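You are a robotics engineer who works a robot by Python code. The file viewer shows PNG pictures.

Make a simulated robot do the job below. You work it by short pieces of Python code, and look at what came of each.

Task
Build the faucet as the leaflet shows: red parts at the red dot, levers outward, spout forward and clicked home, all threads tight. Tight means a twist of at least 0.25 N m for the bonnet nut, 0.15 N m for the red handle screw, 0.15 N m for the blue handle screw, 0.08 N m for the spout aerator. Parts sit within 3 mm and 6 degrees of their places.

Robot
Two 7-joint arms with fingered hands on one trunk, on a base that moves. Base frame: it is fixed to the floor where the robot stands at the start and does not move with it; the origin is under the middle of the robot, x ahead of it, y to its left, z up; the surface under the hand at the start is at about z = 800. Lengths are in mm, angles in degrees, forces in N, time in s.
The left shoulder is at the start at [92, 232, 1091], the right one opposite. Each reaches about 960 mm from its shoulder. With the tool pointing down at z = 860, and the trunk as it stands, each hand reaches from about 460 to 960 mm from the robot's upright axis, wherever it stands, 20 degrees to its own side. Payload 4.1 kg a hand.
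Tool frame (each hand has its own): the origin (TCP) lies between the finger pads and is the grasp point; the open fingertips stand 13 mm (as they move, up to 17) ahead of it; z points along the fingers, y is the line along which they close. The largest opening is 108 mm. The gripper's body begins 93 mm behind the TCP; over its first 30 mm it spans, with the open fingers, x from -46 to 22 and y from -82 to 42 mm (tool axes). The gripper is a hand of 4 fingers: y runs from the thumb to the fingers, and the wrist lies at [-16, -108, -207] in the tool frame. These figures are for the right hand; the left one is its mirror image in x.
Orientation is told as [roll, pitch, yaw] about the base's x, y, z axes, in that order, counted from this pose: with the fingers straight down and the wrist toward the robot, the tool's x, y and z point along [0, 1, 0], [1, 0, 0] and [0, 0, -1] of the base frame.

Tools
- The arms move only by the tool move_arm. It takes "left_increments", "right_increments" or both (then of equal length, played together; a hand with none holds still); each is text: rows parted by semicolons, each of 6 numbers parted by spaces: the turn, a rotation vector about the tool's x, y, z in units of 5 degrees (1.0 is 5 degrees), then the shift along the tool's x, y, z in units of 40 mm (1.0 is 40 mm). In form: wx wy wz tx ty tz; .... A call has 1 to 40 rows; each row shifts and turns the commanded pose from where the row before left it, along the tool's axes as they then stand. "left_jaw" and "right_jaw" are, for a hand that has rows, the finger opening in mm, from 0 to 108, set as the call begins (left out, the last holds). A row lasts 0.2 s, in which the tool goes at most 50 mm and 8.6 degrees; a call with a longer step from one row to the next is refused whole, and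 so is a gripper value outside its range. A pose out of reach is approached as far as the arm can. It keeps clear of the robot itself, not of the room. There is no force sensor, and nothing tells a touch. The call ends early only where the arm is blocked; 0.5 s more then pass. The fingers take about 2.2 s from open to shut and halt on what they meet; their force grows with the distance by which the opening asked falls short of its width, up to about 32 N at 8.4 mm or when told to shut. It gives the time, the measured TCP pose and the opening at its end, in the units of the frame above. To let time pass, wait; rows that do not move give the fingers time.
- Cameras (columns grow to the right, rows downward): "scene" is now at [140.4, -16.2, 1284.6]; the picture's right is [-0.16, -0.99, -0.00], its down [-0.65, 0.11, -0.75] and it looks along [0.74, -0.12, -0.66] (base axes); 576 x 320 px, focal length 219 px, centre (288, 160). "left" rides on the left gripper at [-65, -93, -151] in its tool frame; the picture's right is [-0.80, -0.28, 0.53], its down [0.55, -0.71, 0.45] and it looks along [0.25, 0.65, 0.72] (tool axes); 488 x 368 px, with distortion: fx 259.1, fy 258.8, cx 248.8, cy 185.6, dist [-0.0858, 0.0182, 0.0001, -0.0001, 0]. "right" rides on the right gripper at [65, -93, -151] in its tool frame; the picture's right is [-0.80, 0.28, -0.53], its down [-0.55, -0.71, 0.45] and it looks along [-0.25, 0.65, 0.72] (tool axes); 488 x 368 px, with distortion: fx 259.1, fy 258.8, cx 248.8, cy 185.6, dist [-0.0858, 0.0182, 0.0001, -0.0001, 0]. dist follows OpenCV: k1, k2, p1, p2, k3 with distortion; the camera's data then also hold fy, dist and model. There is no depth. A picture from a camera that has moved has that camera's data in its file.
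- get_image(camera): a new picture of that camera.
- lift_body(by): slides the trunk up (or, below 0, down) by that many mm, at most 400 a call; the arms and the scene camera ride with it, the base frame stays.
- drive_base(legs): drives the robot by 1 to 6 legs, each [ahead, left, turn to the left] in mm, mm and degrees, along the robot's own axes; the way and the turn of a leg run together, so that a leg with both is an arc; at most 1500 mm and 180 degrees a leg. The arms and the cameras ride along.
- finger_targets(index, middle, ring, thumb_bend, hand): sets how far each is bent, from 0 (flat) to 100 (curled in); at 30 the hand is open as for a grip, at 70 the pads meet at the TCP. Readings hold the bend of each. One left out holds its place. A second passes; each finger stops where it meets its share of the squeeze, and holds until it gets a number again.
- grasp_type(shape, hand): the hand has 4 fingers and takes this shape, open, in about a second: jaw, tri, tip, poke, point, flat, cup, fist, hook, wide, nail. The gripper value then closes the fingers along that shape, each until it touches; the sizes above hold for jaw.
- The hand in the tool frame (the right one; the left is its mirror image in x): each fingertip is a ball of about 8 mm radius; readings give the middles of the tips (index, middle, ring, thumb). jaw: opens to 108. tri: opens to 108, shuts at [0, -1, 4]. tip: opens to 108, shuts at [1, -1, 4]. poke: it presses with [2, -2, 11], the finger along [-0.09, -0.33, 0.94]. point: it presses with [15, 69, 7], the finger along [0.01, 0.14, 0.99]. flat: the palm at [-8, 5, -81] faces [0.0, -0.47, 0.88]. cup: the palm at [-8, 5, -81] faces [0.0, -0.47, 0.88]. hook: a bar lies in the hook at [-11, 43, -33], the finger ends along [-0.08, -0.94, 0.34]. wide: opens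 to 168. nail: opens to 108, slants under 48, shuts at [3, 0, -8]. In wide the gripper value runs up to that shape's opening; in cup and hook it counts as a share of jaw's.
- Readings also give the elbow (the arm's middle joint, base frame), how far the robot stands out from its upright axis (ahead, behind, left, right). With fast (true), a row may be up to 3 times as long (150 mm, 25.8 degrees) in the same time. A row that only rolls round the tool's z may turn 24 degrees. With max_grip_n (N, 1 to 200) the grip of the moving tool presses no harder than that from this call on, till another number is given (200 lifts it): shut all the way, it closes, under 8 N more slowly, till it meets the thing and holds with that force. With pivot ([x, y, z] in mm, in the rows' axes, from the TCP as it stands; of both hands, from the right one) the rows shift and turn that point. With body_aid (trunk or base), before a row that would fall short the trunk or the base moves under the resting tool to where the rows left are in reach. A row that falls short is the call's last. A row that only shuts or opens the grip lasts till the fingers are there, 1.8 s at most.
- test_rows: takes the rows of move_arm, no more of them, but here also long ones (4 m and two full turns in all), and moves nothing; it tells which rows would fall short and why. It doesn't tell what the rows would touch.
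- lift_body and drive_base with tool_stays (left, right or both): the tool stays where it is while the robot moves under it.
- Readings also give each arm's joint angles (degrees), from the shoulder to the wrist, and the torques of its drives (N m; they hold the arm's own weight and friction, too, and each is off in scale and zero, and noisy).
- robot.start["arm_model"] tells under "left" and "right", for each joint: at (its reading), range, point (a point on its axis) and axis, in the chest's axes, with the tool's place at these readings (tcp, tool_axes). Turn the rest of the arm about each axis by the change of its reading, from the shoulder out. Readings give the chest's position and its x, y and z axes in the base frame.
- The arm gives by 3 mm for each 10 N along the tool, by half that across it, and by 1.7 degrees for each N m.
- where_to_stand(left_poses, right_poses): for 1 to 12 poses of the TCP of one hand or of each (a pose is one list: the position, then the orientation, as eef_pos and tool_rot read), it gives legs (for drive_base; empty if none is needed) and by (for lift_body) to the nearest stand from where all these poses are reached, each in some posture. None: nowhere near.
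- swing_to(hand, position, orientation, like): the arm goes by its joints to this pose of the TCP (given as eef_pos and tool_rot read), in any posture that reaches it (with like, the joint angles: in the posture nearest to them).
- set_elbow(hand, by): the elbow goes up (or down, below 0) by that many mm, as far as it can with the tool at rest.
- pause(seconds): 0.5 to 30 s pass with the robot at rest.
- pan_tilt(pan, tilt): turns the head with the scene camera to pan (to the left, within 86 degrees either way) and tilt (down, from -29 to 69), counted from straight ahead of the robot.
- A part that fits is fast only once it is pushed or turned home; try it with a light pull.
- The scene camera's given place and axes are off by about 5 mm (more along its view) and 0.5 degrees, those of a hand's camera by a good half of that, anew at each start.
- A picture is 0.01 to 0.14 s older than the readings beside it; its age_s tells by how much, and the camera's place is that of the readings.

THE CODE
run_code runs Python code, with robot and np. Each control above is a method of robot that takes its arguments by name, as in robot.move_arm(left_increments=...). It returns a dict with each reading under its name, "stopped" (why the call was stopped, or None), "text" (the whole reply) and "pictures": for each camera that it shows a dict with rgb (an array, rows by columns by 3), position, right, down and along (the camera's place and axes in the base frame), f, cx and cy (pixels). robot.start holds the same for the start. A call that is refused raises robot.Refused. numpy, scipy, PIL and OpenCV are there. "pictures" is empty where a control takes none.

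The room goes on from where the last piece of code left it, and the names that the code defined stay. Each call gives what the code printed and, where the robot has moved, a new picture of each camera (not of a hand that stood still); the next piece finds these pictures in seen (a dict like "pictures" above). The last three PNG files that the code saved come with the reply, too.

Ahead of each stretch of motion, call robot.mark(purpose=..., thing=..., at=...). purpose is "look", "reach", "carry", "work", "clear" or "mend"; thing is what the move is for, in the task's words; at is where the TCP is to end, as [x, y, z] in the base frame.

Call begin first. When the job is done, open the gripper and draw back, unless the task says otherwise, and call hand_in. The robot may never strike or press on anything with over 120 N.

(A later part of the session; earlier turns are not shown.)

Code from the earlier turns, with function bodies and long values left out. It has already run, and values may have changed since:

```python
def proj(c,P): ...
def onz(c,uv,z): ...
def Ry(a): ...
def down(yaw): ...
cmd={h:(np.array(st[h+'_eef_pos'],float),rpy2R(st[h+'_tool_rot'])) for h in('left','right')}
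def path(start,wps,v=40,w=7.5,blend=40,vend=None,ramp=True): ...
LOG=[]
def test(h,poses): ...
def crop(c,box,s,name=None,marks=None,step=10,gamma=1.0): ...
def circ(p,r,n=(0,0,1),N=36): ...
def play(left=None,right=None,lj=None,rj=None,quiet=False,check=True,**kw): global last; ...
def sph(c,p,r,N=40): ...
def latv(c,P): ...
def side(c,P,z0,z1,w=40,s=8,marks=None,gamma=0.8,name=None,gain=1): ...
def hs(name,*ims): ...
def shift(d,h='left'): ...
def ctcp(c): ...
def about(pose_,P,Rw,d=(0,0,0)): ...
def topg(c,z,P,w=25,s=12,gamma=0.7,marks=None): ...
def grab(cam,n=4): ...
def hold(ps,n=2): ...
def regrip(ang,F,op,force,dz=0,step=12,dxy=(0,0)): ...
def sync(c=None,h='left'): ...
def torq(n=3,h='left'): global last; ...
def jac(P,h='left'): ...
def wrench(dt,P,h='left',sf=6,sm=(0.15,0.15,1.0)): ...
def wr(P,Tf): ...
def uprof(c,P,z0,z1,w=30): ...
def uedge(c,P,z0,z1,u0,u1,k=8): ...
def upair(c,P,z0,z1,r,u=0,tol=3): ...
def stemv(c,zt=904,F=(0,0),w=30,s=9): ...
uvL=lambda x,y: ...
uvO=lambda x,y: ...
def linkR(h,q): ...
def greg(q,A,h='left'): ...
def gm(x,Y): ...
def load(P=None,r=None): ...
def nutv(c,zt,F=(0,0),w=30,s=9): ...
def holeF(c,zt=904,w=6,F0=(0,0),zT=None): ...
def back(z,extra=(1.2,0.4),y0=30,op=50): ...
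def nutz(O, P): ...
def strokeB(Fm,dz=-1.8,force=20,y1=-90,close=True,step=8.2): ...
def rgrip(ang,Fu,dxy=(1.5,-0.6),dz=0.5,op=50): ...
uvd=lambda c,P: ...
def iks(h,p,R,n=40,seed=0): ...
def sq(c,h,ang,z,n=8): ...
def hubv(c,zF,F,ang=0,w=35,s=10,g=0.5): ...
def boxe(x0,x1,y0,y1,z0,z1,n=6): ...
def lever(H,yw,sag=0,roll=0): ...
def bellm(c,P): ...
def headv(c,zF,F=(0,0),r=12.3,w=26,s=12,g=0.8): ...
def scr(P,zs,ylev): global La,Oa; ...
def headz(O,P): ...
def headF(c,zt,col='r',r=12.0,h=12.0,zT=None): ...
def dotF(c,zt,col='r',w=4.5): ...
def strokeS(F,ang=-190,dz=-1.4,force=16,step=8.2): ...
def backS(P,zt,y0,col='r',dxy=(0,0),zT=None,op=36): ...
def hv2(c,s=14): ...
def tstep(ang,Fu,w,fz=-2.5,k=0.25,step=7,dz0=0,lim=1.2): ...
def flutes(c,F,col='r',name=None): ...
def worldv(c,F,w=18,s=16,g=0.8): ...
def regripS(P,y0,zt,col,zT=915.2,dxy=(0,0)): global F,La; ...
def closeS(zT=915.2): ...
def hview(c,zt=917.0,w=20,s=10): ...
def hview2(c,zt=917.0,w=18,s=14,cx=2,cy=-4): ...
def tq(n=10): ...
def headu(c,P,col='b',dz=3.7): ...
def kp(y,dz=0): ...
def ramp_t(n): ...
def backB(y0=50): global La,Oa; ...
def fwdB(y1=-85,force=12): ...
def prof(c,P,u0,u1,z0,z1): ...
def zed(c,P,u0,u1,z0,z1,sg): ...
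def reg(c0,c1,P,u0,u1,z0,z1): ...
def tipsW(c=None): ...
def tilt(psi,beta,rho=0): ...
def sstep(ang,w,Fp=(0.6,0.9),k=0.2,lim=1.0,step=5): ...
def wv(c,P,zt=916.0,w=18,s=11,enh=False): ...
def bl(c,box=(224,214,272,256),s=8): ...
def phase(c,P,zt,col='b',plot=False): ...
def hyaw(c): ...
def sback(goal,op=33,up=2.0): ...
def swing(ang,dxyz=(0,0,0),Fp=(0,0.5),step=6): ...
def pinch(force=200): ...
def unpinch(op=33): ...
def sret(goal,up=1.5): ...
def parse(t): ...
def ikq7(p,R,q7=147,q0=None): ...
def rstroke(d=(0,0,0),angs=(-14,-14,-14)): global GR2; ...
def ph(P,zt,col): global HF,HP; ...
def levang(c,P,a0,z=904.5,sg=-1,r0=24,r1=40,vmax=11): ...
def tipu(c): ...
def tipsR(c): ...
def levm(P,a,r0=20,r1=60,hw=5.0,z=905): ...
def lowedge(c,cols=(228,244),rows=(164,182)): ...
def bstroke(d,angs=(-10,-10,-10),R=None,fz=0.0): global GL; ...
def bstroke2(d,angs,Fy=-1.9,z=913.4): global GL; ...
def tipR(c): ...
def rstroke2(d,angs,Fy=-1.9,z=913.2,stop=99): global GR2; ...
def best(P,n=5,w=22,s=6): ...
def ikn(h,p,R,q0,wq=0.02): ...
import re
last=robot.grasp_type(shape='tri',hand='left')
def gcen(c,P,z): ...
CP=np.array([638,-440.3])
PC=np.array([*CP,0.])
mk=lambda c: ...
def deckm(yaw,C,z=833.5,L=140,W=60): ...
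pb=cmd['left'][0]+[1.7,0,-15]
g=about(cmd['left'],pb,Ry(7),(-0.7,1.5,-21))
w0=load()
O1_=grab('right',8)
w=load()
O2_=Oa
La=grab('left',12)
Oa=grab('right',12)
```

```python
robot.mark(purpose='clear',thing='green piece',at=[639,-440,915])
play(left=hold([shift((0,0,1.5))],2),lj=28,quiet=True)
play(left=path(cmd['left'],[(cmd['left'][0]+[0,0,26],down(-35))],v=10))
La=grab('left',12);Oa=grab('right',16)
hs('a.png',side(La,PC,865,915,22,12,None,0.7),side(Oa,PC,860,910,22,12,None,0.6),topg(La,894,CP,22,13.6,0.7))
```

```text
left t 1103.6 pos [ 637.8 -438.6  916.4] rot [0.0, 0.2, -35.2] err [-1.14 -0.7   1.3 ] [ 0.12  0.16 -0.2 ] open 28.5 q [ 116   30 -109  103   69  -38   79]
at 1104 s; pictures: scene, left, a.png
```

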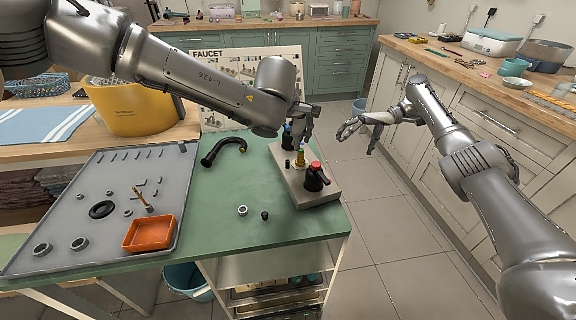

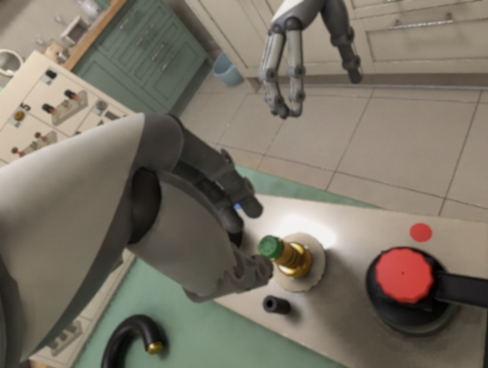

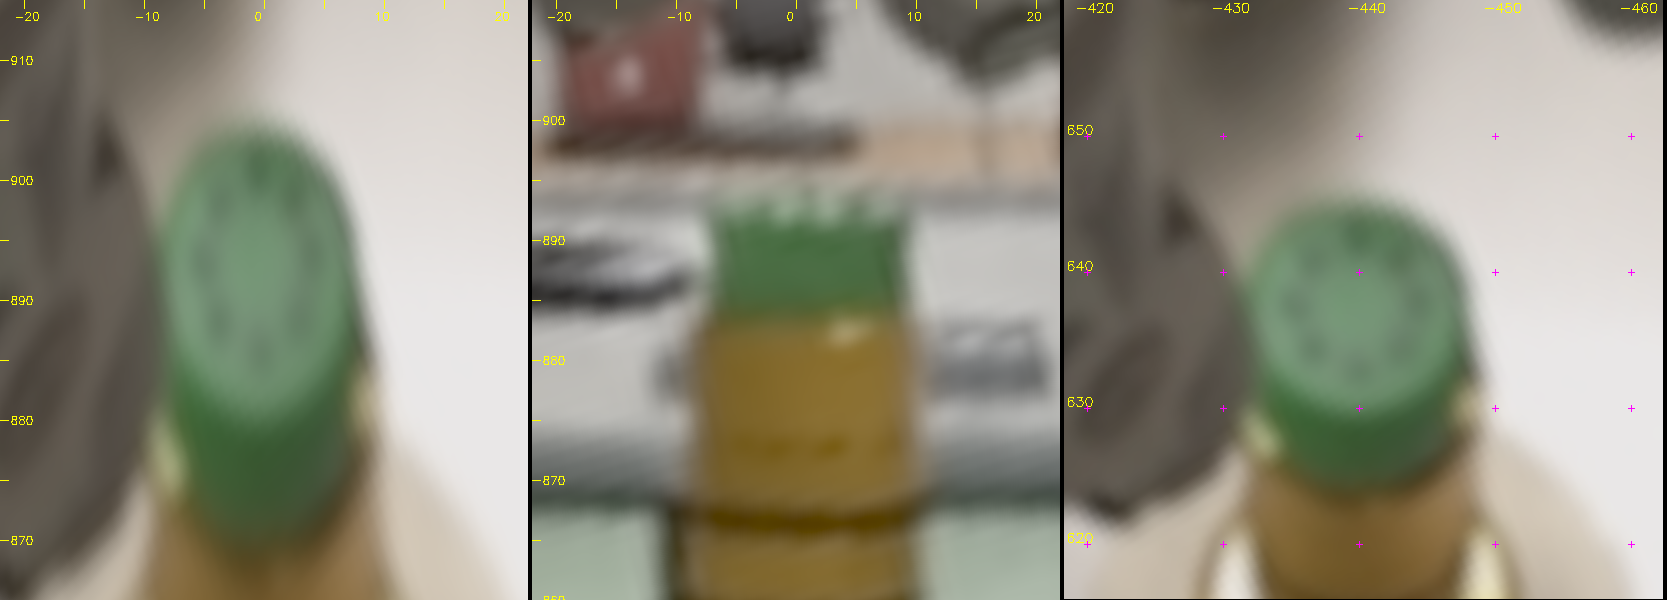

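```python
ALL={k:v for k,v in globals().items() if isinstance(v,dict) and 'rgb' in v and 'position' in v}
hs('a.png',*best([578,109,811],6,w=36,s=4))
Sa=grab('scene',12)
hs('b.png',crop(Sa,(60,165,190,260),9,step=10))
print(onz(Sa,(101.5,208.5),812))
print([ (k,int(np.linalg.norm(c['position']-[915,-300,950]))) for k,c in ALL.items() if 20<proj(c,np.array([915,-300,950.]))[0]<470 and 20<proj(c,np.array([915,-300,950.]))[1]<340])
```

```text
[('L6', 178), ('L3', 211), ('C3', 270), ('C4', 270), ('C2', 291), ('C1', 337)]
[575.25 105.9  812.  ]
[('S', 839), ('S1', 838), ('O1', 562), ('L3', 522), ('O2', 562), ('S2', 838), ('O3', 562), ('S3', 839), ('L5', 509), ('L6', 518), ('La', 427), ('Oa', 562), ('Ob', 562), ('Oup', 564), ('Odn', 563), ('N0', 562), ('N1', 562), ('N3', 562), ('N4', 562), ('N5', 562), ('N6', 562), ('N7', 562), ('N8', 562), ('N9', 562), ('Sa', 839), ('O0', 562), ('Lf', 337), ('Op', 562), ('Oc', 562), ('O1_', 562), ('O2_', 562)]
at 1104 s; pictures: a.png, b.png
```

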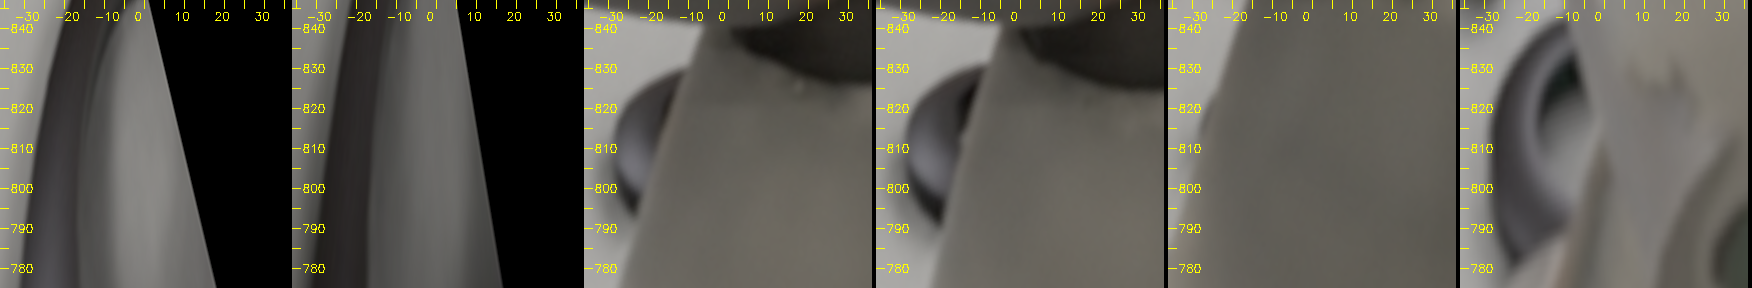

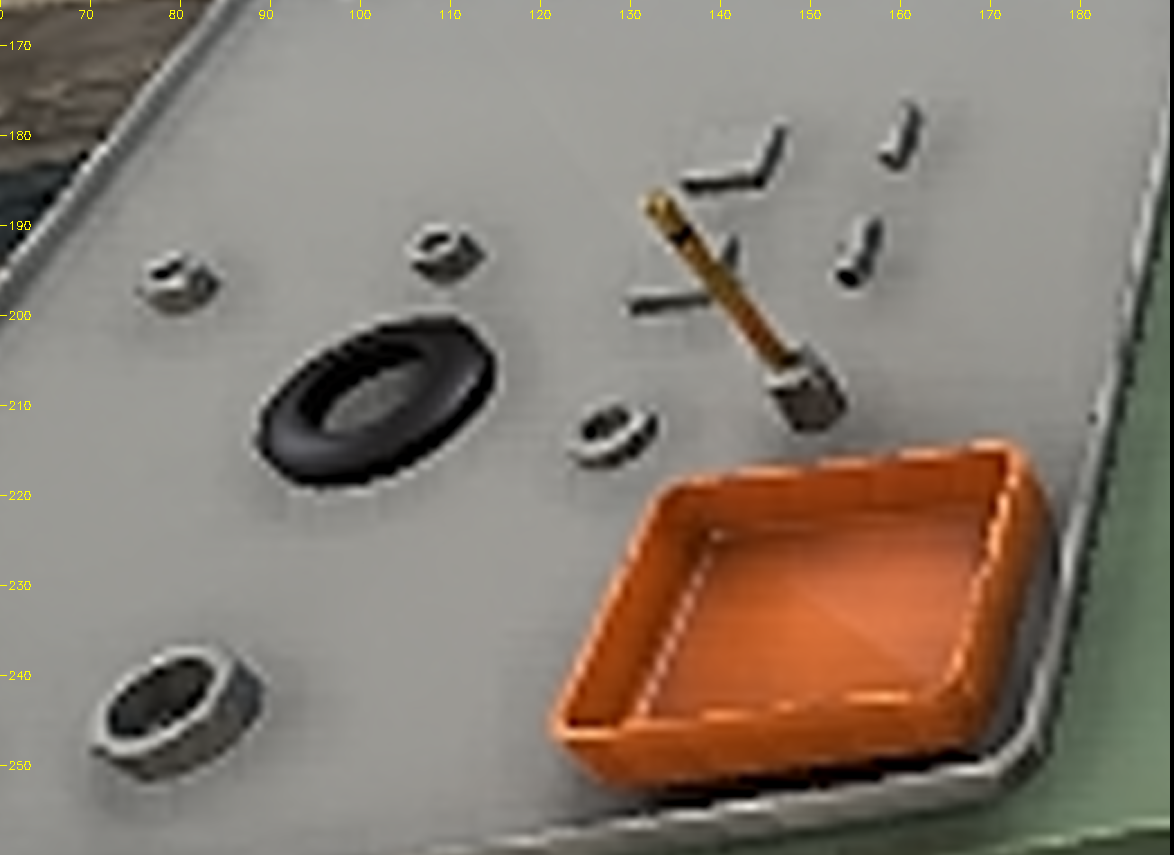

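```python
print(len(LOG))
g=lambda t,k:(re.search(k+r': (.*)',t) or [0,''])[1]
for i,t in enumerate(LOG[:90]):
    print(i,g(t,'time_s'),g(t,'left_eef_pos'),g(t,'left_tool_rot'),g(t,'left_shape'),g(t,'left_opening'),g(t,'left_fingertips') if i<45 else '')
```

```text
[[0.2, 34.4, -5.3], [9.6, -4.0, -50.1], [27.2, -7.1, -60.1], [2.5, -35.5, -6.2]]
8 32.8 [685.8, 20.2, 839.0] [-0.2, 0.3, 25.1] nail 62.2 [[-0.3, 38.8, -1.8], [9.6, -4.0, -50.1], [27.2, -7.1, -60.1], [3.0, -39.6, -1.4]]
9 34.2 [686.2, 13.9, 812.5] [-0.2, 0.1, 25.0] nail 62.3 [[-0.3, 38.8, -1.8], [9.6, -4.0, -50.1], [27.2, -7.1, -60.1], [3.0, -39.6, -1.4]]
10 35.1 [685.7, 12.1, 809.2] [-0.2, 0.2, 25.0] nail 52.0 [[0.2, 32.4, -5.8], [8.8, -3.4, -51.9], [26.6, -6.9, -61.2], [2.7, -34.7, -4.9]]
11 36.9 [687.7, 15.7, 844.6] [-0.2, 0.2, 24.9] nail 47.3 [[-0.6, 30.2, -8.2], [9.1, -2.0, -62.6], [26.2, -3.6, -70.7], [2.2, -32.4, -7.4]]
12 41.2 [534.8, -460.3, 881.5] [-11.0, -1.5, -34.3] nail 47.3 [[-0.6, 30.2, -8.2], [9.1, -2.0, -62.6], [26.2, -3.6, -70.7], [2.2, -32.4, -7.4]]
13 42.9 [534.5, -461.4, 861.0] [-11.0, -1.5, -34.3] nail 47.3 [[-0.6, 30.2, -8.2], [9.1, -2.0, -62.6], [26.2, -3.6, -70.7], [2.2, -32.4, -7.4]]
14 44.2 [533.8, -460.0, 840.7] [-10.9, -1.5, -34.8] nail 47.7 [[-0.6, 30.2, -8.2], [9.1, -2.0, -62.6], [26.2, -3.6, -70.7], [1.9, -31.9, -7.3]]
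15 45.2 [533.5, -459.1, 843.9] [-11.0, -1.4, -34.8] nail 56.8 [[-1.4, 37.9, -2.7], [8.7, -3.0, -59.1], [27.0, -6.1, -66.6], [3.0, -37.5, -2.5]]
16 49.1 [790.2, -18.5, 839.8] [-0.1, 0.3, 0.1] nail 61.7 [[0.3, 38.3, -1.0], [9.3, -4.8, -51.5], [27.6, -7.8, -61.0], [3.1, -38.8, -1.6]]
17 50.4 [790.6, -23.1, 813.8] [-0.1, 0.0, 0.0] nail 61.8 [[0.3, 38.3, -1.0], [9.3, -4.8, -51.5], [27.6, -7.8, -61.0], [3.1, -38.8, -1.6]]
18 52.3 [791.1, -22.1, 807.8] [-0.1, 0.5, 0.1] nail 47.8 [[-1.1, 29.3, -8.1], [8.7, -2.9, -60.2], [26.8, -6.0, -67.4], [2.8, -31.6, -7.6]]
19 54.1 [792.3, -19.7, 826.3] [-0.1, 0.4, 0.1] nail 45.7 [[-1.1, 27.7, -8.8], [9.1, -2.2, -63.0], [27.1, -5.1, -69.3], [1.6, -33.1, -7.0]]
20 57.4 [733.1, -439.5, 878.2] [-0.4, 0.0, -34.8] nail 45.6 [[-1.1, 27.7, -8.8], [9.1, -2.2, -63.0], [27.1, -5.1, -69.3], [1.6, -33.1, -7.0]]
21 58.5 [724.2, -440.3, 876.7] [-0.4, -0.1, -34.8] nail 45.6 [[-1.1, 27.7, -8.8], [9.1, -2.2, -63.0], [27.1, -5.1, -69.3], [1.6, -33.1, -7.0]]
22 60.3 [725.4, -441.4, 862.1] [-0.4, 0.0, -34.8] nail 45.6 [[-1.1, 27.7, -8.8], [9.1, -2.2, -63.0], [27.1, -5.1, -69.3], [1.6, -33.1, -7.0]]
23 61.5 [726.5, -440.8, 843.9] [-0.4, 0.0, -34.8] nail 45.6 [[-1.1, 27.7, -8.8], [9.1, -2.2, -63.0], [27.1, -5.1, -69.3], [1.6, -33.1, -7.0]]
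24 62.6 [726.6, -440.4, 848.4] [-0.4, -0.1, -34.8] nail 59.1 [[-0.6, 38.0, -1.6], [9.1, -5.7, -54.4], [26.7, -8.2, -62.3], [4.4, -40.5, -1.1]]
25 68.0 [825.7, 190.1, 846.3] [0.1, 0.2, 66.1] nail 61.3 [[-0.6, 38.0, -1.6], [9.4, -4.3, -51.2], [26.4, -6.9, -60.1], [2.8, -39.4, -4.0]]
26 69.7 [824.1, 189.0, 813.2] [0.1, 0.1, 66.1] nail 61.4 [[-0.6, 38.0, -1.6], [9.4, -4.3, -51.2], [26.4, -6.9, -60.1], [2.8, -39.4, -4.0]]
27 71.6 [824.0, 187.7, 815.1] [0.0, 0.2, 66.1] nail 52.0 [[-0.9, 32.0, -5.8], [8.7, -4.7, -61.8], [26.9, -5.3, -70.4], [1.9, -34.9, -6.2]]
28 73.3 [821.2, 188.2, 838.1] [0.0, 0.2, 66.1] nail 51.7 [[-0.9, 32.0, -5.8], [9.2, -1.8, -63.9], [26.9, -5.3, -70.4], [2.1, -33.7, -7.2]]
29 78.7 [630.1, -446.0, 889.7] [-5.8, -2.4, -34.7] nail 51.4 [[-0.3, 32.0, -7.4], [9.2, -1.8, -63.9], [26.9, -5.3, -70.4], [2.1, -33.7, -7.2]]
30 80.6 [635.2, -447.6, 848.3] [-5.7, -2.7, -34.8] nail 51.4 [[-0.3, 32.0, -7.4], [9.2, -1.8, -63.9], [26.9, -5.3, -70.4], [2.1, -33.7, -7.2]]
31 82.1 [632.3, -449.6, 838.7] [-10.3, -2.7, -34.4] nail 51.4 [[-0.3, 32.0, -7.4], [9.2, -1.8, -63.9], [26.9, -5.3, -70.4], [2.1, -33.7, -7.2]]
32 83.4 [632.6, -447.2, 844.5] [-10.3, -2.7, -34.4] nail 60.6 [[-0.2, 38.7, -1.7], [8.7, -2.7, -58.9], [27.0, -7.3, -65.2], [3.1, -38.3, -0.5]]
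33 87.6 [465.6, 131.0, 925.7] [-0.2, -0.5, -94.6] nail 62.4 [[-0.2, 38.7, -1.7], [8.9, -4.6, -51.3], [27.5, -8.3, -60.2], [2.9, -39.0, -2.3]]
34 91.5 [469.4, 153.9, 887.7] [-0.3, 0.0, -50.0] tri 42.8 [[-9.1, 27.6, 3.3], [9.1, 29.8, 4.0], [27.5, -8.3, -60.2], [2.1, -28.2, 3.6]]
35 93.2 [472.3, 153.2, 856.1] [-0.3, 0.0, -50.0] tri 27.2 [[-9.0, 23.1, 5.4], [8.7, 21.8, 4.8], [27.5, -8.3, -60.2], [1.2, -23.5, 3.4]]
36 94.5 [472.8, 153.0, 855.6] [-0.3, 0.0, -50.0] tri 5.2 [[-9.7, 8.9, 4.4], [10.0, 8.9, 4.3], [27.1, -8.0, -61.8], [-0.9, -11.0, 3.1]]
37 99.9 [538.2, -460.3, 926.5] [-0.3, -0.2, -46.8] tri 3.6 [[-9.7, 8.9, 4.4], [10.2, 6.9, 3.6], [27.3, -5.1, -70.7], [-1.4, -9.5, 2.9]]
38 101.4 [534.2, -456.0, 922.5] [-1.0, -3.0, -46.8] tri 3.4 [[-10.2, 9.0, 5.9], [10.2, 6.9, 3.6], [27.3, -5.1, -70.7], [-1.4, -9.5, 2.9]]
39 102.5 [537.3, -454.8, 920.8] [-1.1, -2.9, -46.8] tri 3.4 [[-10.2, 9.0, 5.9], [10.2, 6.9, 3.6], [27.3, -5.1, -70.7], [-1.4, -9.5, 2.9]]
40 104.8 [538.0, -455.9, 890.2] [-1.1, -2.9, -46.7] tri 4.1 [[-8.9, 9.2, 3.6], [10.2, 6.9, 3.6], [27.3, -5.1, -70.7], [-0.5, -10.9, 2.6]]
41 106.5 [536.6, -457.2, 884.3] [-0.9, -3.3, -47.0] tri 4.6 [[-8.9, 9.2, 3.6], [10.3, 6.0, 3.1], [27.3, -5.1, -70.7], [-0.5, -10.9, 2.6]]
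42 108.2 [537.6, -456.2, 886.5] [-1.1, -3.0, -46.9] tri 5.6 [[-10.6, 8.7, 4.8], [9.7, 6.6, 4.2], [26.5, -6.7, -65.1], [0.3, -13.6, 2.9]]
43 110.9 [536.4, -455.7, 884.2] [-1.4, -3.6, -47.0] tri 2.1 [[-6.1, 11.4, 5.5], [10.6, -5.6, -1.1], [26.8, -5.2, -70.0], [-0.9, -10.0, 3.0]]
44 112.2 [536.7, -456.5, 884.3] [-1.0, -2.8, -46.8] tri 39.6 [[-7.6, 27.7, 4.1], [10.2, 30.5, 3.2], [27.5, -6.8, -62.2], [2.2, -28.2, 3.2]]
45 116.9 [437.3, 97.9, 888.1] [-0.3, -0.1, -49.8] tri 43.5 
46 118.5 [443.4, 101.8, 855.2] [-0.3, -0.1, -49.8] tri 30.8 
47 120.4 [443.4, 101.7, 855.5] [-0.3, -0.1, -49.9] tri 2.8 
48 126.3 [725.7, -438.7, 925.6] [0.0, 0.1, -51.7] tri 3.2 
49 128.0 [728.6, -440.7, 920.5] [-1.6, -2.3, -50.8] tri 2.7 
50 130.5 [727.0, -439.5, 889.3] [-1.6, -2.3, -50.8] tri 2.8 
51 132.2 [727.3, -440.1, 884.9] [-1.6, -2.7, -50.9] tri 3.1 
52 133.5 [726.5, -438.5, 886.7] [-1.6, -2.4, -50.9] tri 37.5 
53 138.3 [478.2, 44.1, 848.3] [-0.3, -0.1, -30.0] tri 50.4 
54 139.8 [482.8, 42.3, 819.0] [-0.3, -0.2, -30.0] tri 50.4 
55 141.5 [482.8, 42.2, 819.1] [-0.3, -0.2, -30.0] tri 33.6 
56 147.0 [538.3, -455.8, 923.2] [-0.2, 0.1, -34.8] tri 33.0 
57 148.7 [535.7, -458.5, 908.5] [-0.2, 0.1, -34.8] tri 32.9 
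58 151.2 [536.7, -456.2, 883.9] [-0.2, 0.1, -34.8] tri 33.5 
59 153.1 [537.3, -457.0, 877.6] [-0.2, -0.3, -34.7] tri 32.4 
60 156.4 [538.8, -455.8, 876.3] [-0.1, -0.5, -134.6] tri 33.2 
61 159.3 [537.8, -459.9, 875.9] [0.4, -0.4, 135.2] tri 33.5 
62 160.8 [539.6, -460.9, 875.8] [0.2, -0.2, 135.1] tri 54.1 
63 163.4 [537.0, -460.0, 873.5] [-0.3, -0.5, -114.8] tri 54.0 
64 168.5 [538.2, -460.4, 875.8] [0.1, 0.1, 55.2] tri 54.0 
65 169.8 [537.4, -459.3, 874.6] [0.1, 0.0, 55.1] tri 33.1 
66 176.3 [538.3, -459.9, 873.6] [0.4, -0.1, -179.7] tri 33.2 
67 177.8 [541.7, -459.5, 872.0] [0.1, 0.0, -179.7] tri 54.4 
68 182.7 [538.7, -460.6, 873.3] [0.0, 0.3, 40.3] tri 54.5 
69 184.0 [538.6, -460.8, 873.5] [0.0, 0.3, 40.2] tri 35.4 
70 190.1 [540.3, -458.7, 872.4] [0.3, -0.7, -179.8] tri 33.3 
71 191.5 [541.5, -458.8, 871.4] [0.0, -0.2, -179.6] tri 53.9 
72 196.0 [539.4, -460.4, 871.9] [0.1, 0.3, 40.2] tri 54.0 
73 197.5 [539.3, -460.5, 871.9] [0.2, 0.2, 40.1] tri 32.0 
74 201.0 [538.9, -459.3, 872.2] [-0.2, 0.1, -70.2] tri 31.9 
75 204.5 [539.0, -460.3, 871.9] [0.5, -0.6, 180.0] tri 30.9 
76 206.0 [542.1, -459.5, 872.3] [0.3, -0.3, -179.9] tri 55.1 
77 209.8 [540.1, -460.1, 872.8] [-0.2, 0.0, -9.9] tri 55.1 
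78 211.2 [539.4, -460.1, 872.4] [-0.1, 0.0, -10.0] tri 32.1 
79 216.2 [538.4, -459.6, 871.9] [0.1, -0.7, 179.8] tri 29.7 
80 217.7 [538.5, -459.9, 872.2] [0.3, -0.8, 167.9] tri 29.1 
81 219.2 [543.4, -461.3, 872.5] [0.3, -0.1, 167.9] tri 54.3 
82 223.3 [539.6, -460.2, 872.0] [-0.4, 0.2, -9.7] tri 54.1 
83 224.8 [539.1, -459.1, 871.8] [0.0, 0.3, -9.9] tri 34.5 
84 229.5 [542.3, -462.7, 872.8] [0.2, -0.3, -167.5] tri 30.3 
85 231.0 [540.5, -462.6, 872.5] [0.2, -0.4, -179.6] tri 27.8 
86 232.6 [543.0, -460.4, 872.9] [0.0, -0.2, -179.9] tri 56.0 
87 234.9 [539.0, -443.9, 871.4] [0.2, -0.3, -147.8] tri 56.0 
88 237.4 [539.1, -443.9, 871.3] [0.2, -0.3, -147.9] tri 31.6 
89 238.8 [537.6, -442.4, 870.6] [0.0, -0.5, -151.5] tri 27.8
at 1104 s; pictures: none, as the robot has not moved
```

```python
RG=np.array([578,109.])
for k in ['C3','C1','L6','L3']:
    c=ALL[k];v=np.r_[RG,810]-c['position'];print(k,np.degrees(np.arctan2(-v[2],np.hypot(*v[:2]))).round(),np.linalg.norm(v).round())
mk=[(circ([*RG,807.7],28),(255,0,0)),(circ([*RG,814],16),(0,255,255))]
hs('a.png',*[side(ALL[k],np.r_[RG,810],770,850,40,7,mk,0.6) for k in['C3','C1']],side(Oa,np.r_[RG,810],790,830,45,7,None,0.6))
# leaflet step 8/9 views
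c=ALL['Lf'];crop(c,(0,0,488,368),2.5,name='b.png',step=0)
```

```text
C3 36.0 271.0
C1 52.0 338.0
L6 74.0 179.0
L3 79.0 213.0
at 1104 s; pictures: a.png, b.png
```

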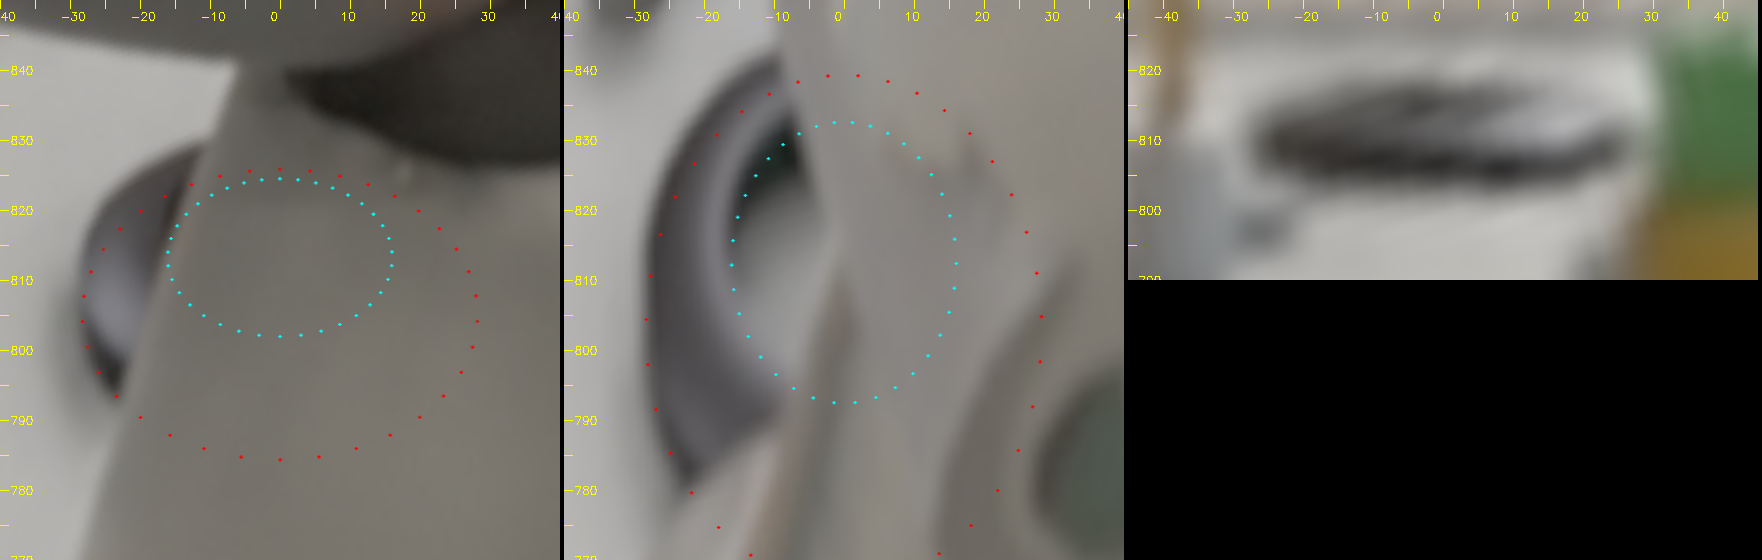

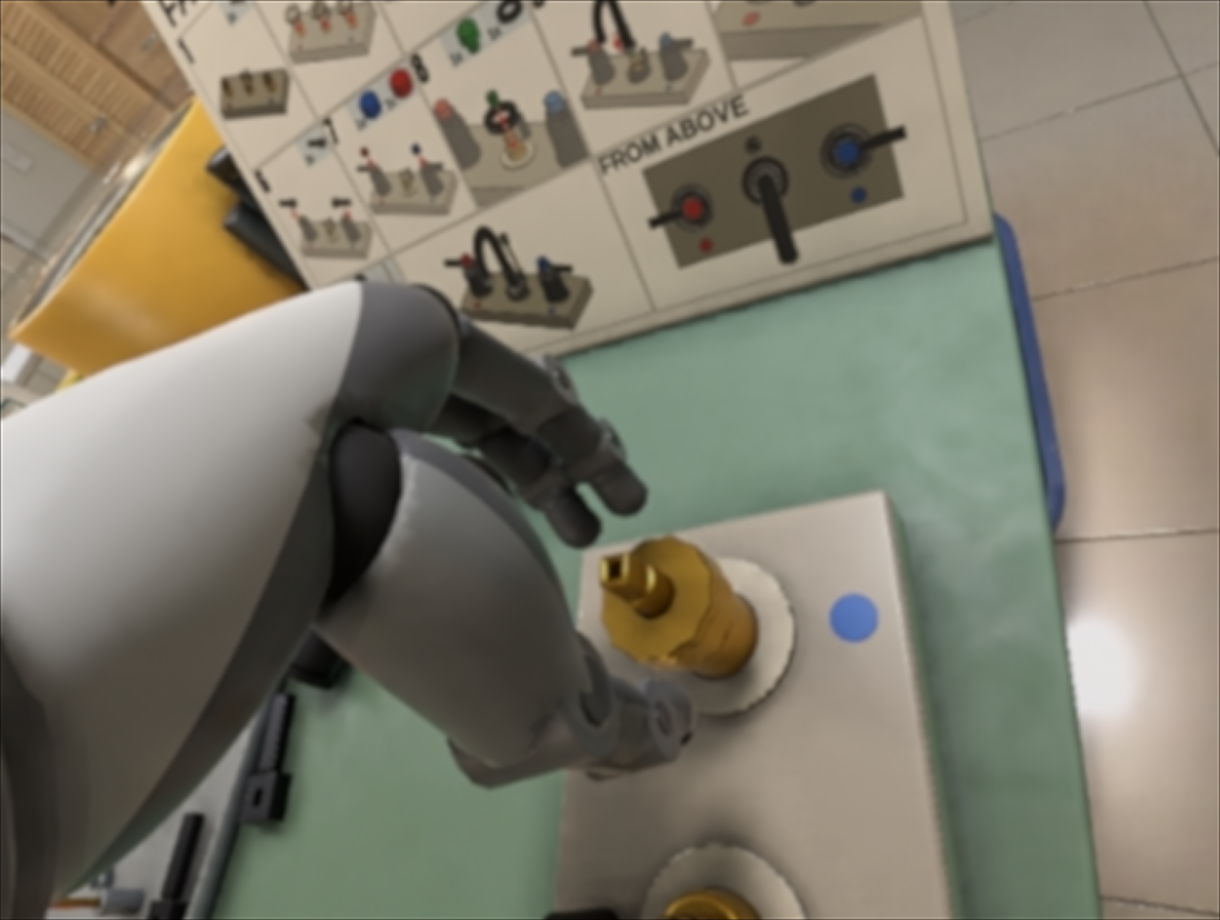

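```python
robot.mark(purpose='reach',thing='black ring',at=[578,109,811])
sync(La);s=cmd['left'];RT=tilt(-35,22)
full=path(s,[(np.array([636,-420,950.]),tilt(-35,3)),(np.array([610,20,945.]),tilt(-35,20)),(np.array([578,109,850.]),RT)],v=45,blend=50)
test('left',full)
play(left=full,lj=70);print(last['left_elbow'])
last=robot.grasp_type(shape='nail',hand='left');print(last['left_fingertips'])
La=grab('left',10);mk=[(circ([*RG,811.7],28),(255,0,0)),(circ([*RG,815.5],16),(0,255,255))]
hs('a.png',topg(La,812,RG,45,8,0.6,marks=mk),crop(La,(0,0,488,368),2,step=0))
```

```text
every row is in reach
left fingertips at the last pose, as now bent (base frame): [[592.0, 87.0, 849.0], [602.0, 102.0, 841.0], [602.0, 151.0, 894.0], [562.0, 120.0, 846.0]]
left t 1108.0 pos [580.3 107.9 850.1] rot [-22.1, -0.1, -35.3] err [ 2.3 -1.1  0.1] [-0.14 -0.02 -0.3 ] open 69.8 q [ 85  91 -98  98 143 -44 -30] 
[231.3, 277.0, 1178.5]
[[0.1, 61.2, 2.5], [9.5, -3.9, -45.5], [27.1, -7.0, -59.8], [6.9, -60.4, 1.7]]
at 1109 s; pictures: scene, left, a.png
```

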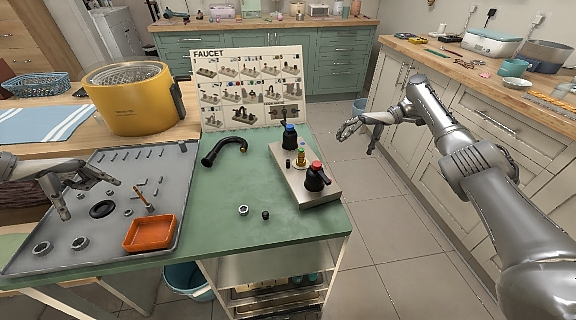

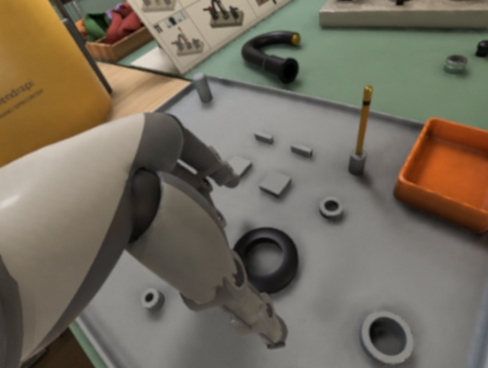

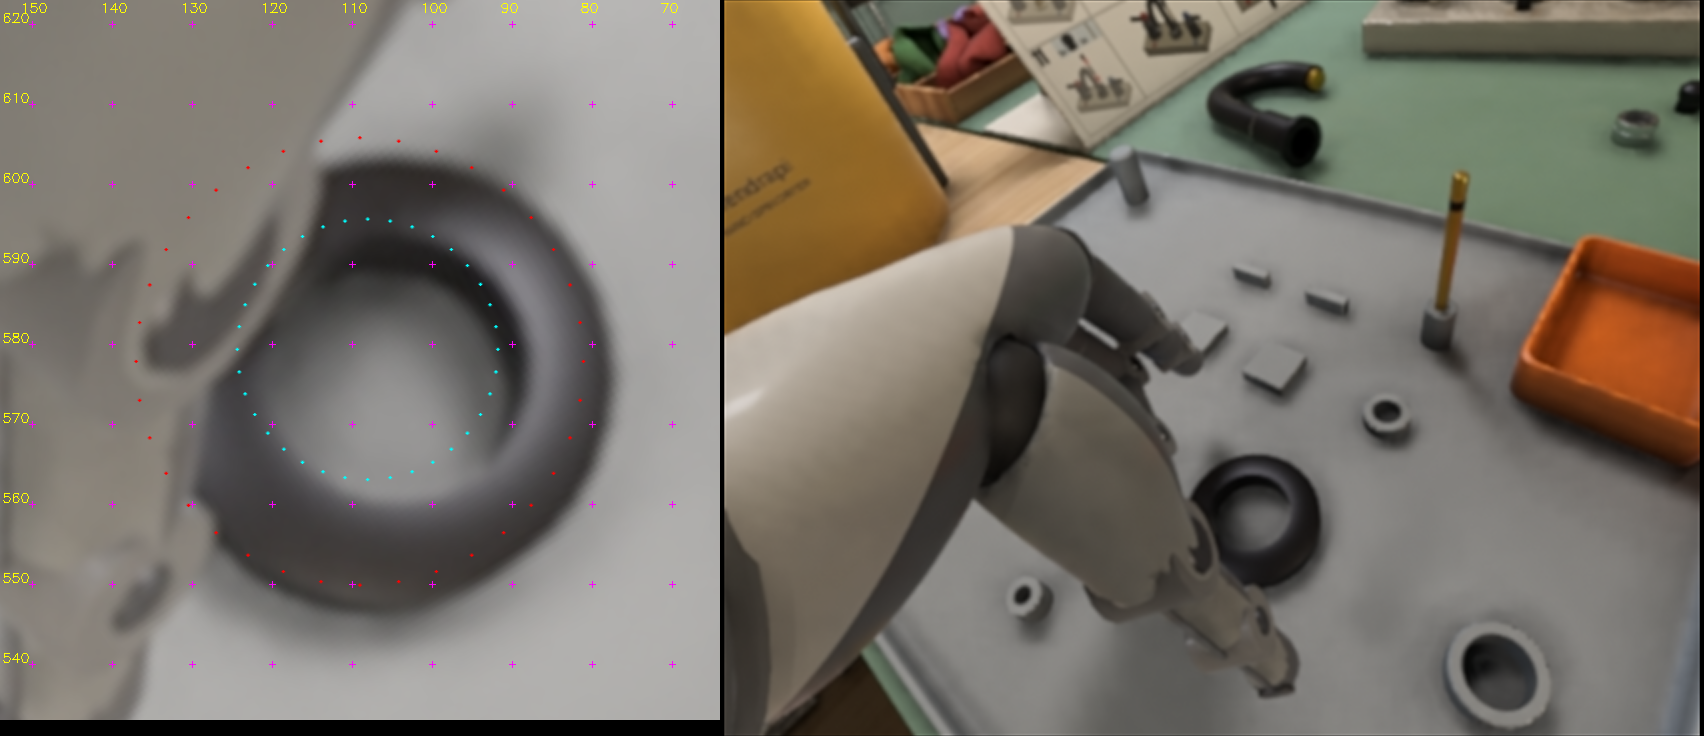

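```python
Lr=La;RG=np.array([575.3,105.6]);print(ctcp(La)[0])
e=ctcp(La)[0]-cmd['left'][0];print(e)
play(left=hold(path(cmd['left'],[(np.array([575.5,104.6,821])-e*[0.7,0.7,0],RT)],v=6),2),lj=63,max_grip_n=5)
La=grab('left',10);TL=tipsW(La);print(TL,ctcp(La)[0]);mk=[(circ([*RG,811.7],27.8),(255,0,0)),(circ([*RG,815.5],17),(0,255,255)),(np.array([TL[0]+(TL[3]-TL[0])*t for t in np.linspace(0,1,30)])*[1,1,0]+[0,0,812]+RT[:,2]*[7,7,0],(255,0,255))]
hs('a.png',topg(La,812,RG,45,8,0.6,marks=mk),crop(La,(190,170,330,320),4.8,step=0,gamma=0.7))
```

```text
[577.8  108.35 848.57]
[-0.2  -0.65 -1.43]
left t 1111.2 pos [577.7 103.6 819.5] rot [-22.1, -0.2, -35.2] err [ 2.06 -1.45 -1.5 ] [-0.2  -0.11 -0.2 ] open 66.1 q [ 82  89 -98  98 143 -40 -31] 
[[604.91  80.85 819.08]
 [592.64 129.42 871.4 ]
 [601.51 146.38 872.14]
 [551.47 124.07 818.93]] [577.14 102.19 819.61]
at 1111 s; pictures: scene, left, a.png
```

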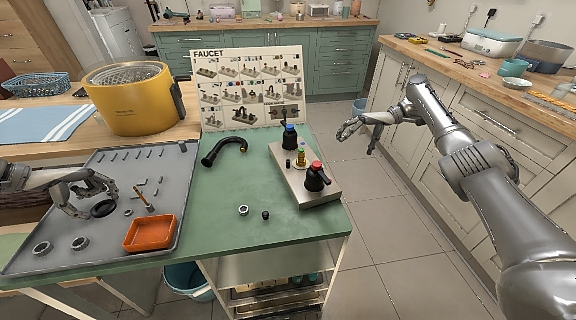

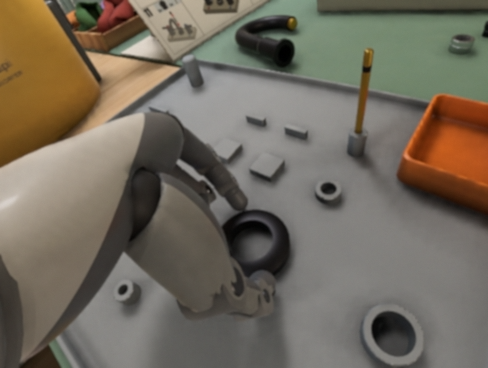

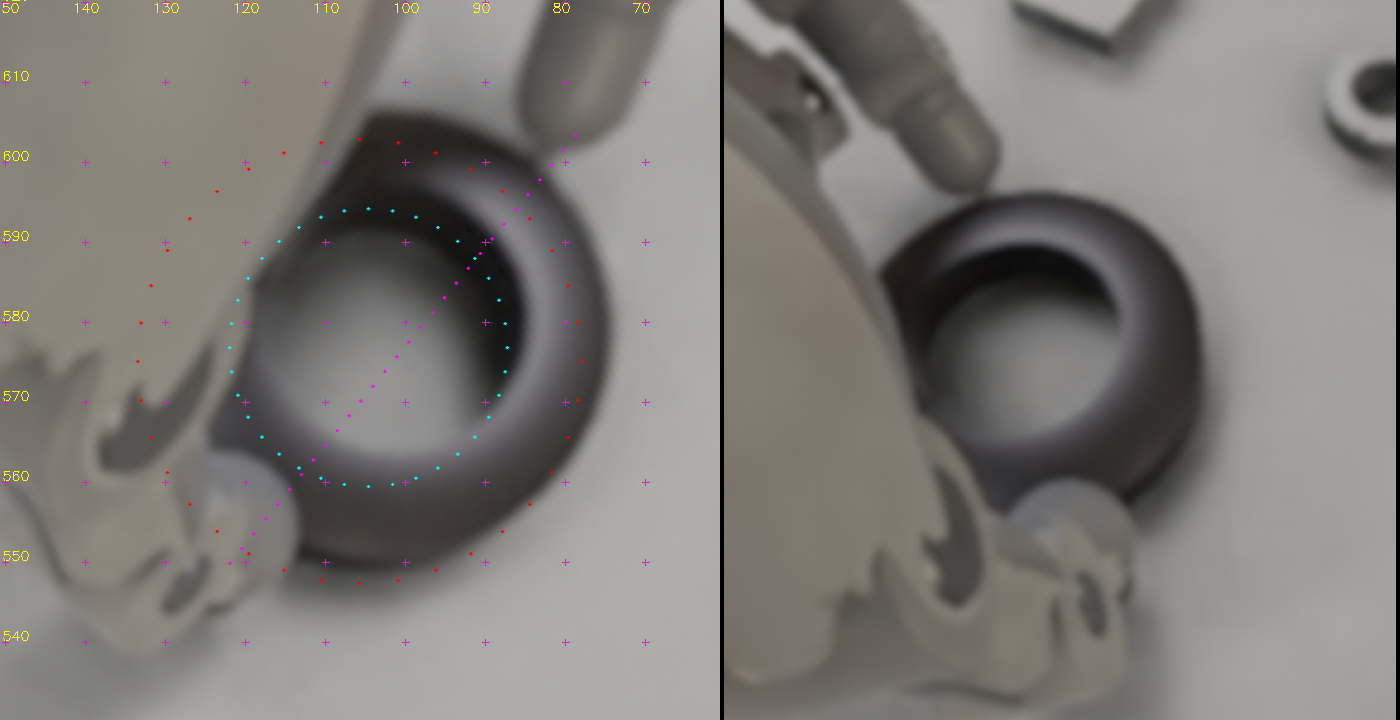

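```python
w0=load();print(w0)
play(left=hold(path(cmd['left'],[shift((-0.3,0.6,-5))],v=2.5,ramp=False),1),lj=60,quiet=True);w=load();print(w,last['left_eef_pos'],last['left_fingertips'],last['left_opening'])
La=grab('left',10);TL=tipsW(La);print(TL[[0,3]],ctcp(La)[0])
hs('a.png',topg(La,812,RG,45,8,0.6,marks=mk[:2]),crop(La,(190,170,330,320),4.8,step=0,gamma=0.7))
```

```text
[-0.07  0.21  0.02 -0.05 -0.02 -0.02]
[ 0.19  0.02 -2.84  0.04  0.08  0.06] [577.3, 103.6, 817.0] [[-0.9, 35.0, 0.7], [10.6, -3.3, -60.5], [26.8, -5.5, -70.4], [3.0, -33.6, -0.5]] 65.8
[[604.59  82.73 816.76]
 [551.03 125.78 816.45]] [576.7  103.9  817.09]
at 1113 s; pictures: scene, left, a.png
```

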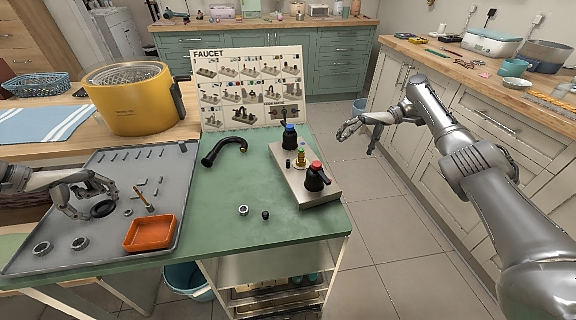

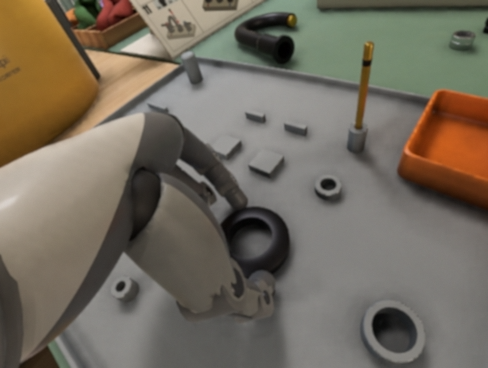

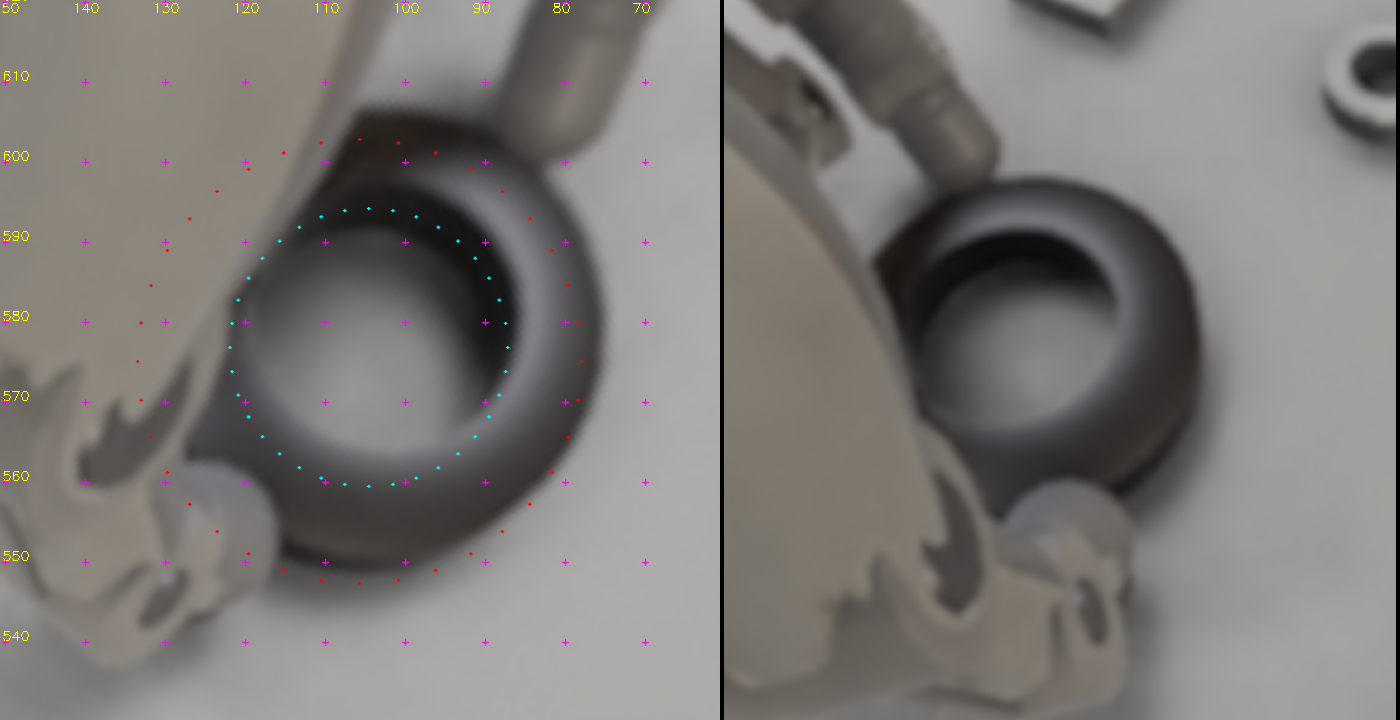

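```python
for t in LOG[-3:]+LOG[5:11]+LOG[25:29]:
    print(g(t,'time_s'),g(t,'left_eef_pos'),g(t,'left_shape'),g(t,'left_opening'),g(t,'left_bend'),g(t,'left_fingertips'))
print(LOG[-1][:300])
mk2=lambda c:[(sph(c,TL[0],7),(255,0,255)),(sph(c,TL[3],7),(255,0,255)),(circ([*RG,811.7],27.8),(255,0,0))]
Sa=grab('scene',12)
hs('a.png',crop(La,(215,170,305,320),5,step=0,gamma=0.7,marks=mk2(La)),crop(Sa,(70,185,130,230),14,step=0,gamma=0.7,marks=mk2(Sa)))
```

```text
1108.0 [580.3, 107.9, 850.1] tri 69.8 [44.0, 44.0, 95.0, 44.0] [[-9.1, 41.3, 4.1], [10.0, 42.1, 3.7], [27.1, -7.0, -59.8], [4.3, -41.7, 3.7]]
1111.2 [577.7, 103.6, 819.5] nail 66.1 [52.0, 98.0, 100.0, 48.0] [[-1.0, 35.0, 1.0], [9.5, -3.1, -59.7], [26.8, -5.7, -67.5], [3.0, -33.6, -0.5]]
1112.5 [577.3, 103.6, 817.0] nail 65.8 [51.0, 99.0, 100.0, 48.0] [[-0.9, 35.0, 0.7], [10.6, -3.3, -60.5], [26.8, -5.5, -70.4], [3.0, -33.6, -0.5]]
25.1 [686.7, 32.1, 835.8] nail 0.0 [75.0, 100.0, 100.0, 29.0] [[-4.6, 1.3, -8.3], [9.1, -3.1, -63.0], [26.6, -5.4, -69.9], [-1.5, -10.1, -9.0]]
26.7 [687.5, 47.6, 816.1] nail 0.0 [75.0, 100.0, 100.0, 29.0] [[-3.8, 2.2, -8.2], [9.1, -3.1, -63.0], [27.3, -4.1, -70.7], [-1.5, -9.7, -8.0]]
29.0 [685.0, 41.0, 829.0] nail 54.7 [54.0, 93.0, 95.0, 34.0] [[0.2, 34.4, -5.3], [9.6, -4.0, -50.1], [27.2, -7.1, -60.1], [2.5, -35.5, -6.2]]
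32.8 [685.8, 20.2, 839.0] nail 62.2 [49.0, 93.0, 95.0, 41.0] [[-0.3, 38.8, -1.8], [9.6, -4.0, -50.1], [27.2, -7.1, -60.1], [3.0, -39.6, -1.4]]
34.2 [686.2, 13.9, 812.5] nail 62.3 [49.0, 93.0, 95.0, 41.0] [[-0.3, 38.8, -1.8], [9.6, -4.0, -50.1], [27.2, -7.1, -60.1], [3.0, -39.6, -1.4]]
35.1 [685.7, 12.1, 809.2] nail 52.0 [57.0, 94.0, 96.0, 31.0] [[0.2, 32.4, -5.8], [8.8, -3.4, -51.9], [26.6, -6.9, -61.2], [2.7, -34.7, -4.9]]
68.0 [825.7, 190.1, 846.3] nail 61.3 [49.0, 93.0, 95.0, 40.0] [[-0.6, 38.0, -1.6], [9.4, -4.3, -51.2], [26.4, -6.9, -60.1], [2.8, -39.4, -4.0]]
69.7 [824.1, 189.0, 813.2] nail 61.4 [49.0, 93.0, 95.0, 40.0] [[-0.6, 38.0, -1.6], [9.4, -4.3, -51.2], [26.4, -6.9, -60.1], [2.8, -39.4, -4.0]]
71.6 [824.0, 187.7, 815.1] nail 52.0 [57.0, 100.0, 100.0, 31.0] [[-0.9, 32.0, -5.8], [8.7, -4.7, -61.8], [26.9, -5.3, -70.4], [1.9, -34.9, -6.2]]
73.3 [821.2, 188.2, 838.1] nail 51.7 [57.0, 100.0, 100.0, 32.0] [[-0.9, 32.0, -5.8], [9.2, -1.8, -63.9], [26.9, -5.3, -70.4], [2.1, -33.7, -7.2]]
time_s: 1112.5
left_eef_pos: [577.3, 103.6, 817.0]
left_tool_rot: [-22.1, 0.0, -35.2]
left_opening: 65.8
left_shape: nail
left_bend: [51.0, 99.0, 100.0, 48.0]
left_fingertips: [[-0.9, 35.0, 0.7], [10.6, -3.3, -60.5], [26.8, -5.5, -70.4], [3.0, -33.6, -0.5]]
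left_joint angles: [81.2, 89.2, -97.5, 98.
at 1113 s; pictures: a.png
```

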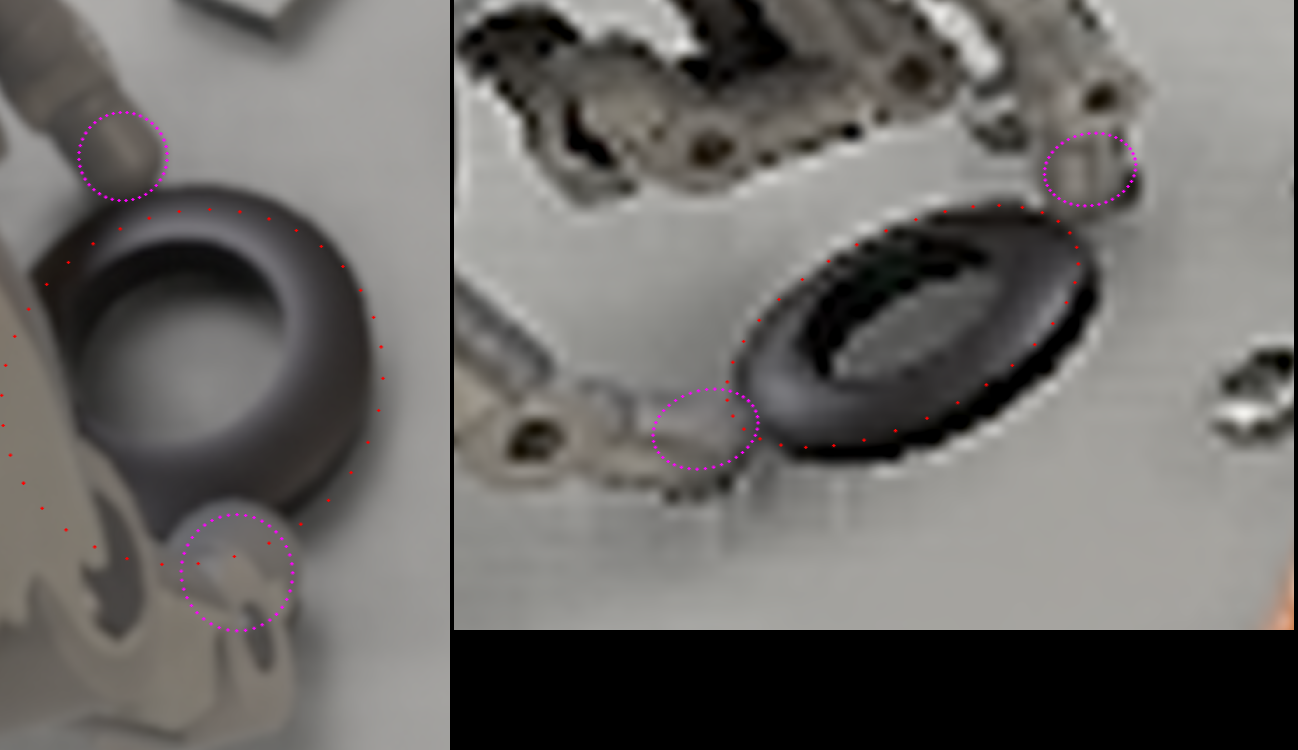

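```python
play(left=hold([shift((0,0,1))],2),lj=72,max_grip_n=200,quiet=True);w=load();print(w,last['left_eef_pos'],last['left_fingertips'],last['left_opening'],last['left_bend'])
La=grab('left',10);TL=tipsW(La);print(TL[[0,3]],ctcp(La)[0])
hs('a.png',topg(La,812,RG,45,8,0.6,marks=mk[:2]),crop(La,(190,170,330,320),4.8,step=0,gamma=0.7))
```

```text
[-2.5   0.   -7.38 -0.04 -0.2   0.25] [578.5, 102.6, 818.2] [[-0.2, 37.5, 4.3], [10.6, -3.3, -60.5], [26.8, -5.5, -70.4], [3.2, -33.8, 1.8]] 70.6 [47.0, 99.0, 100.0, 49.0]
[[607.31  79.79 815.57]
 [551.65 124.52 816.77]] [577.83 103.02 819.56]
at 1114 s; pictures: scene, left, a.png
```

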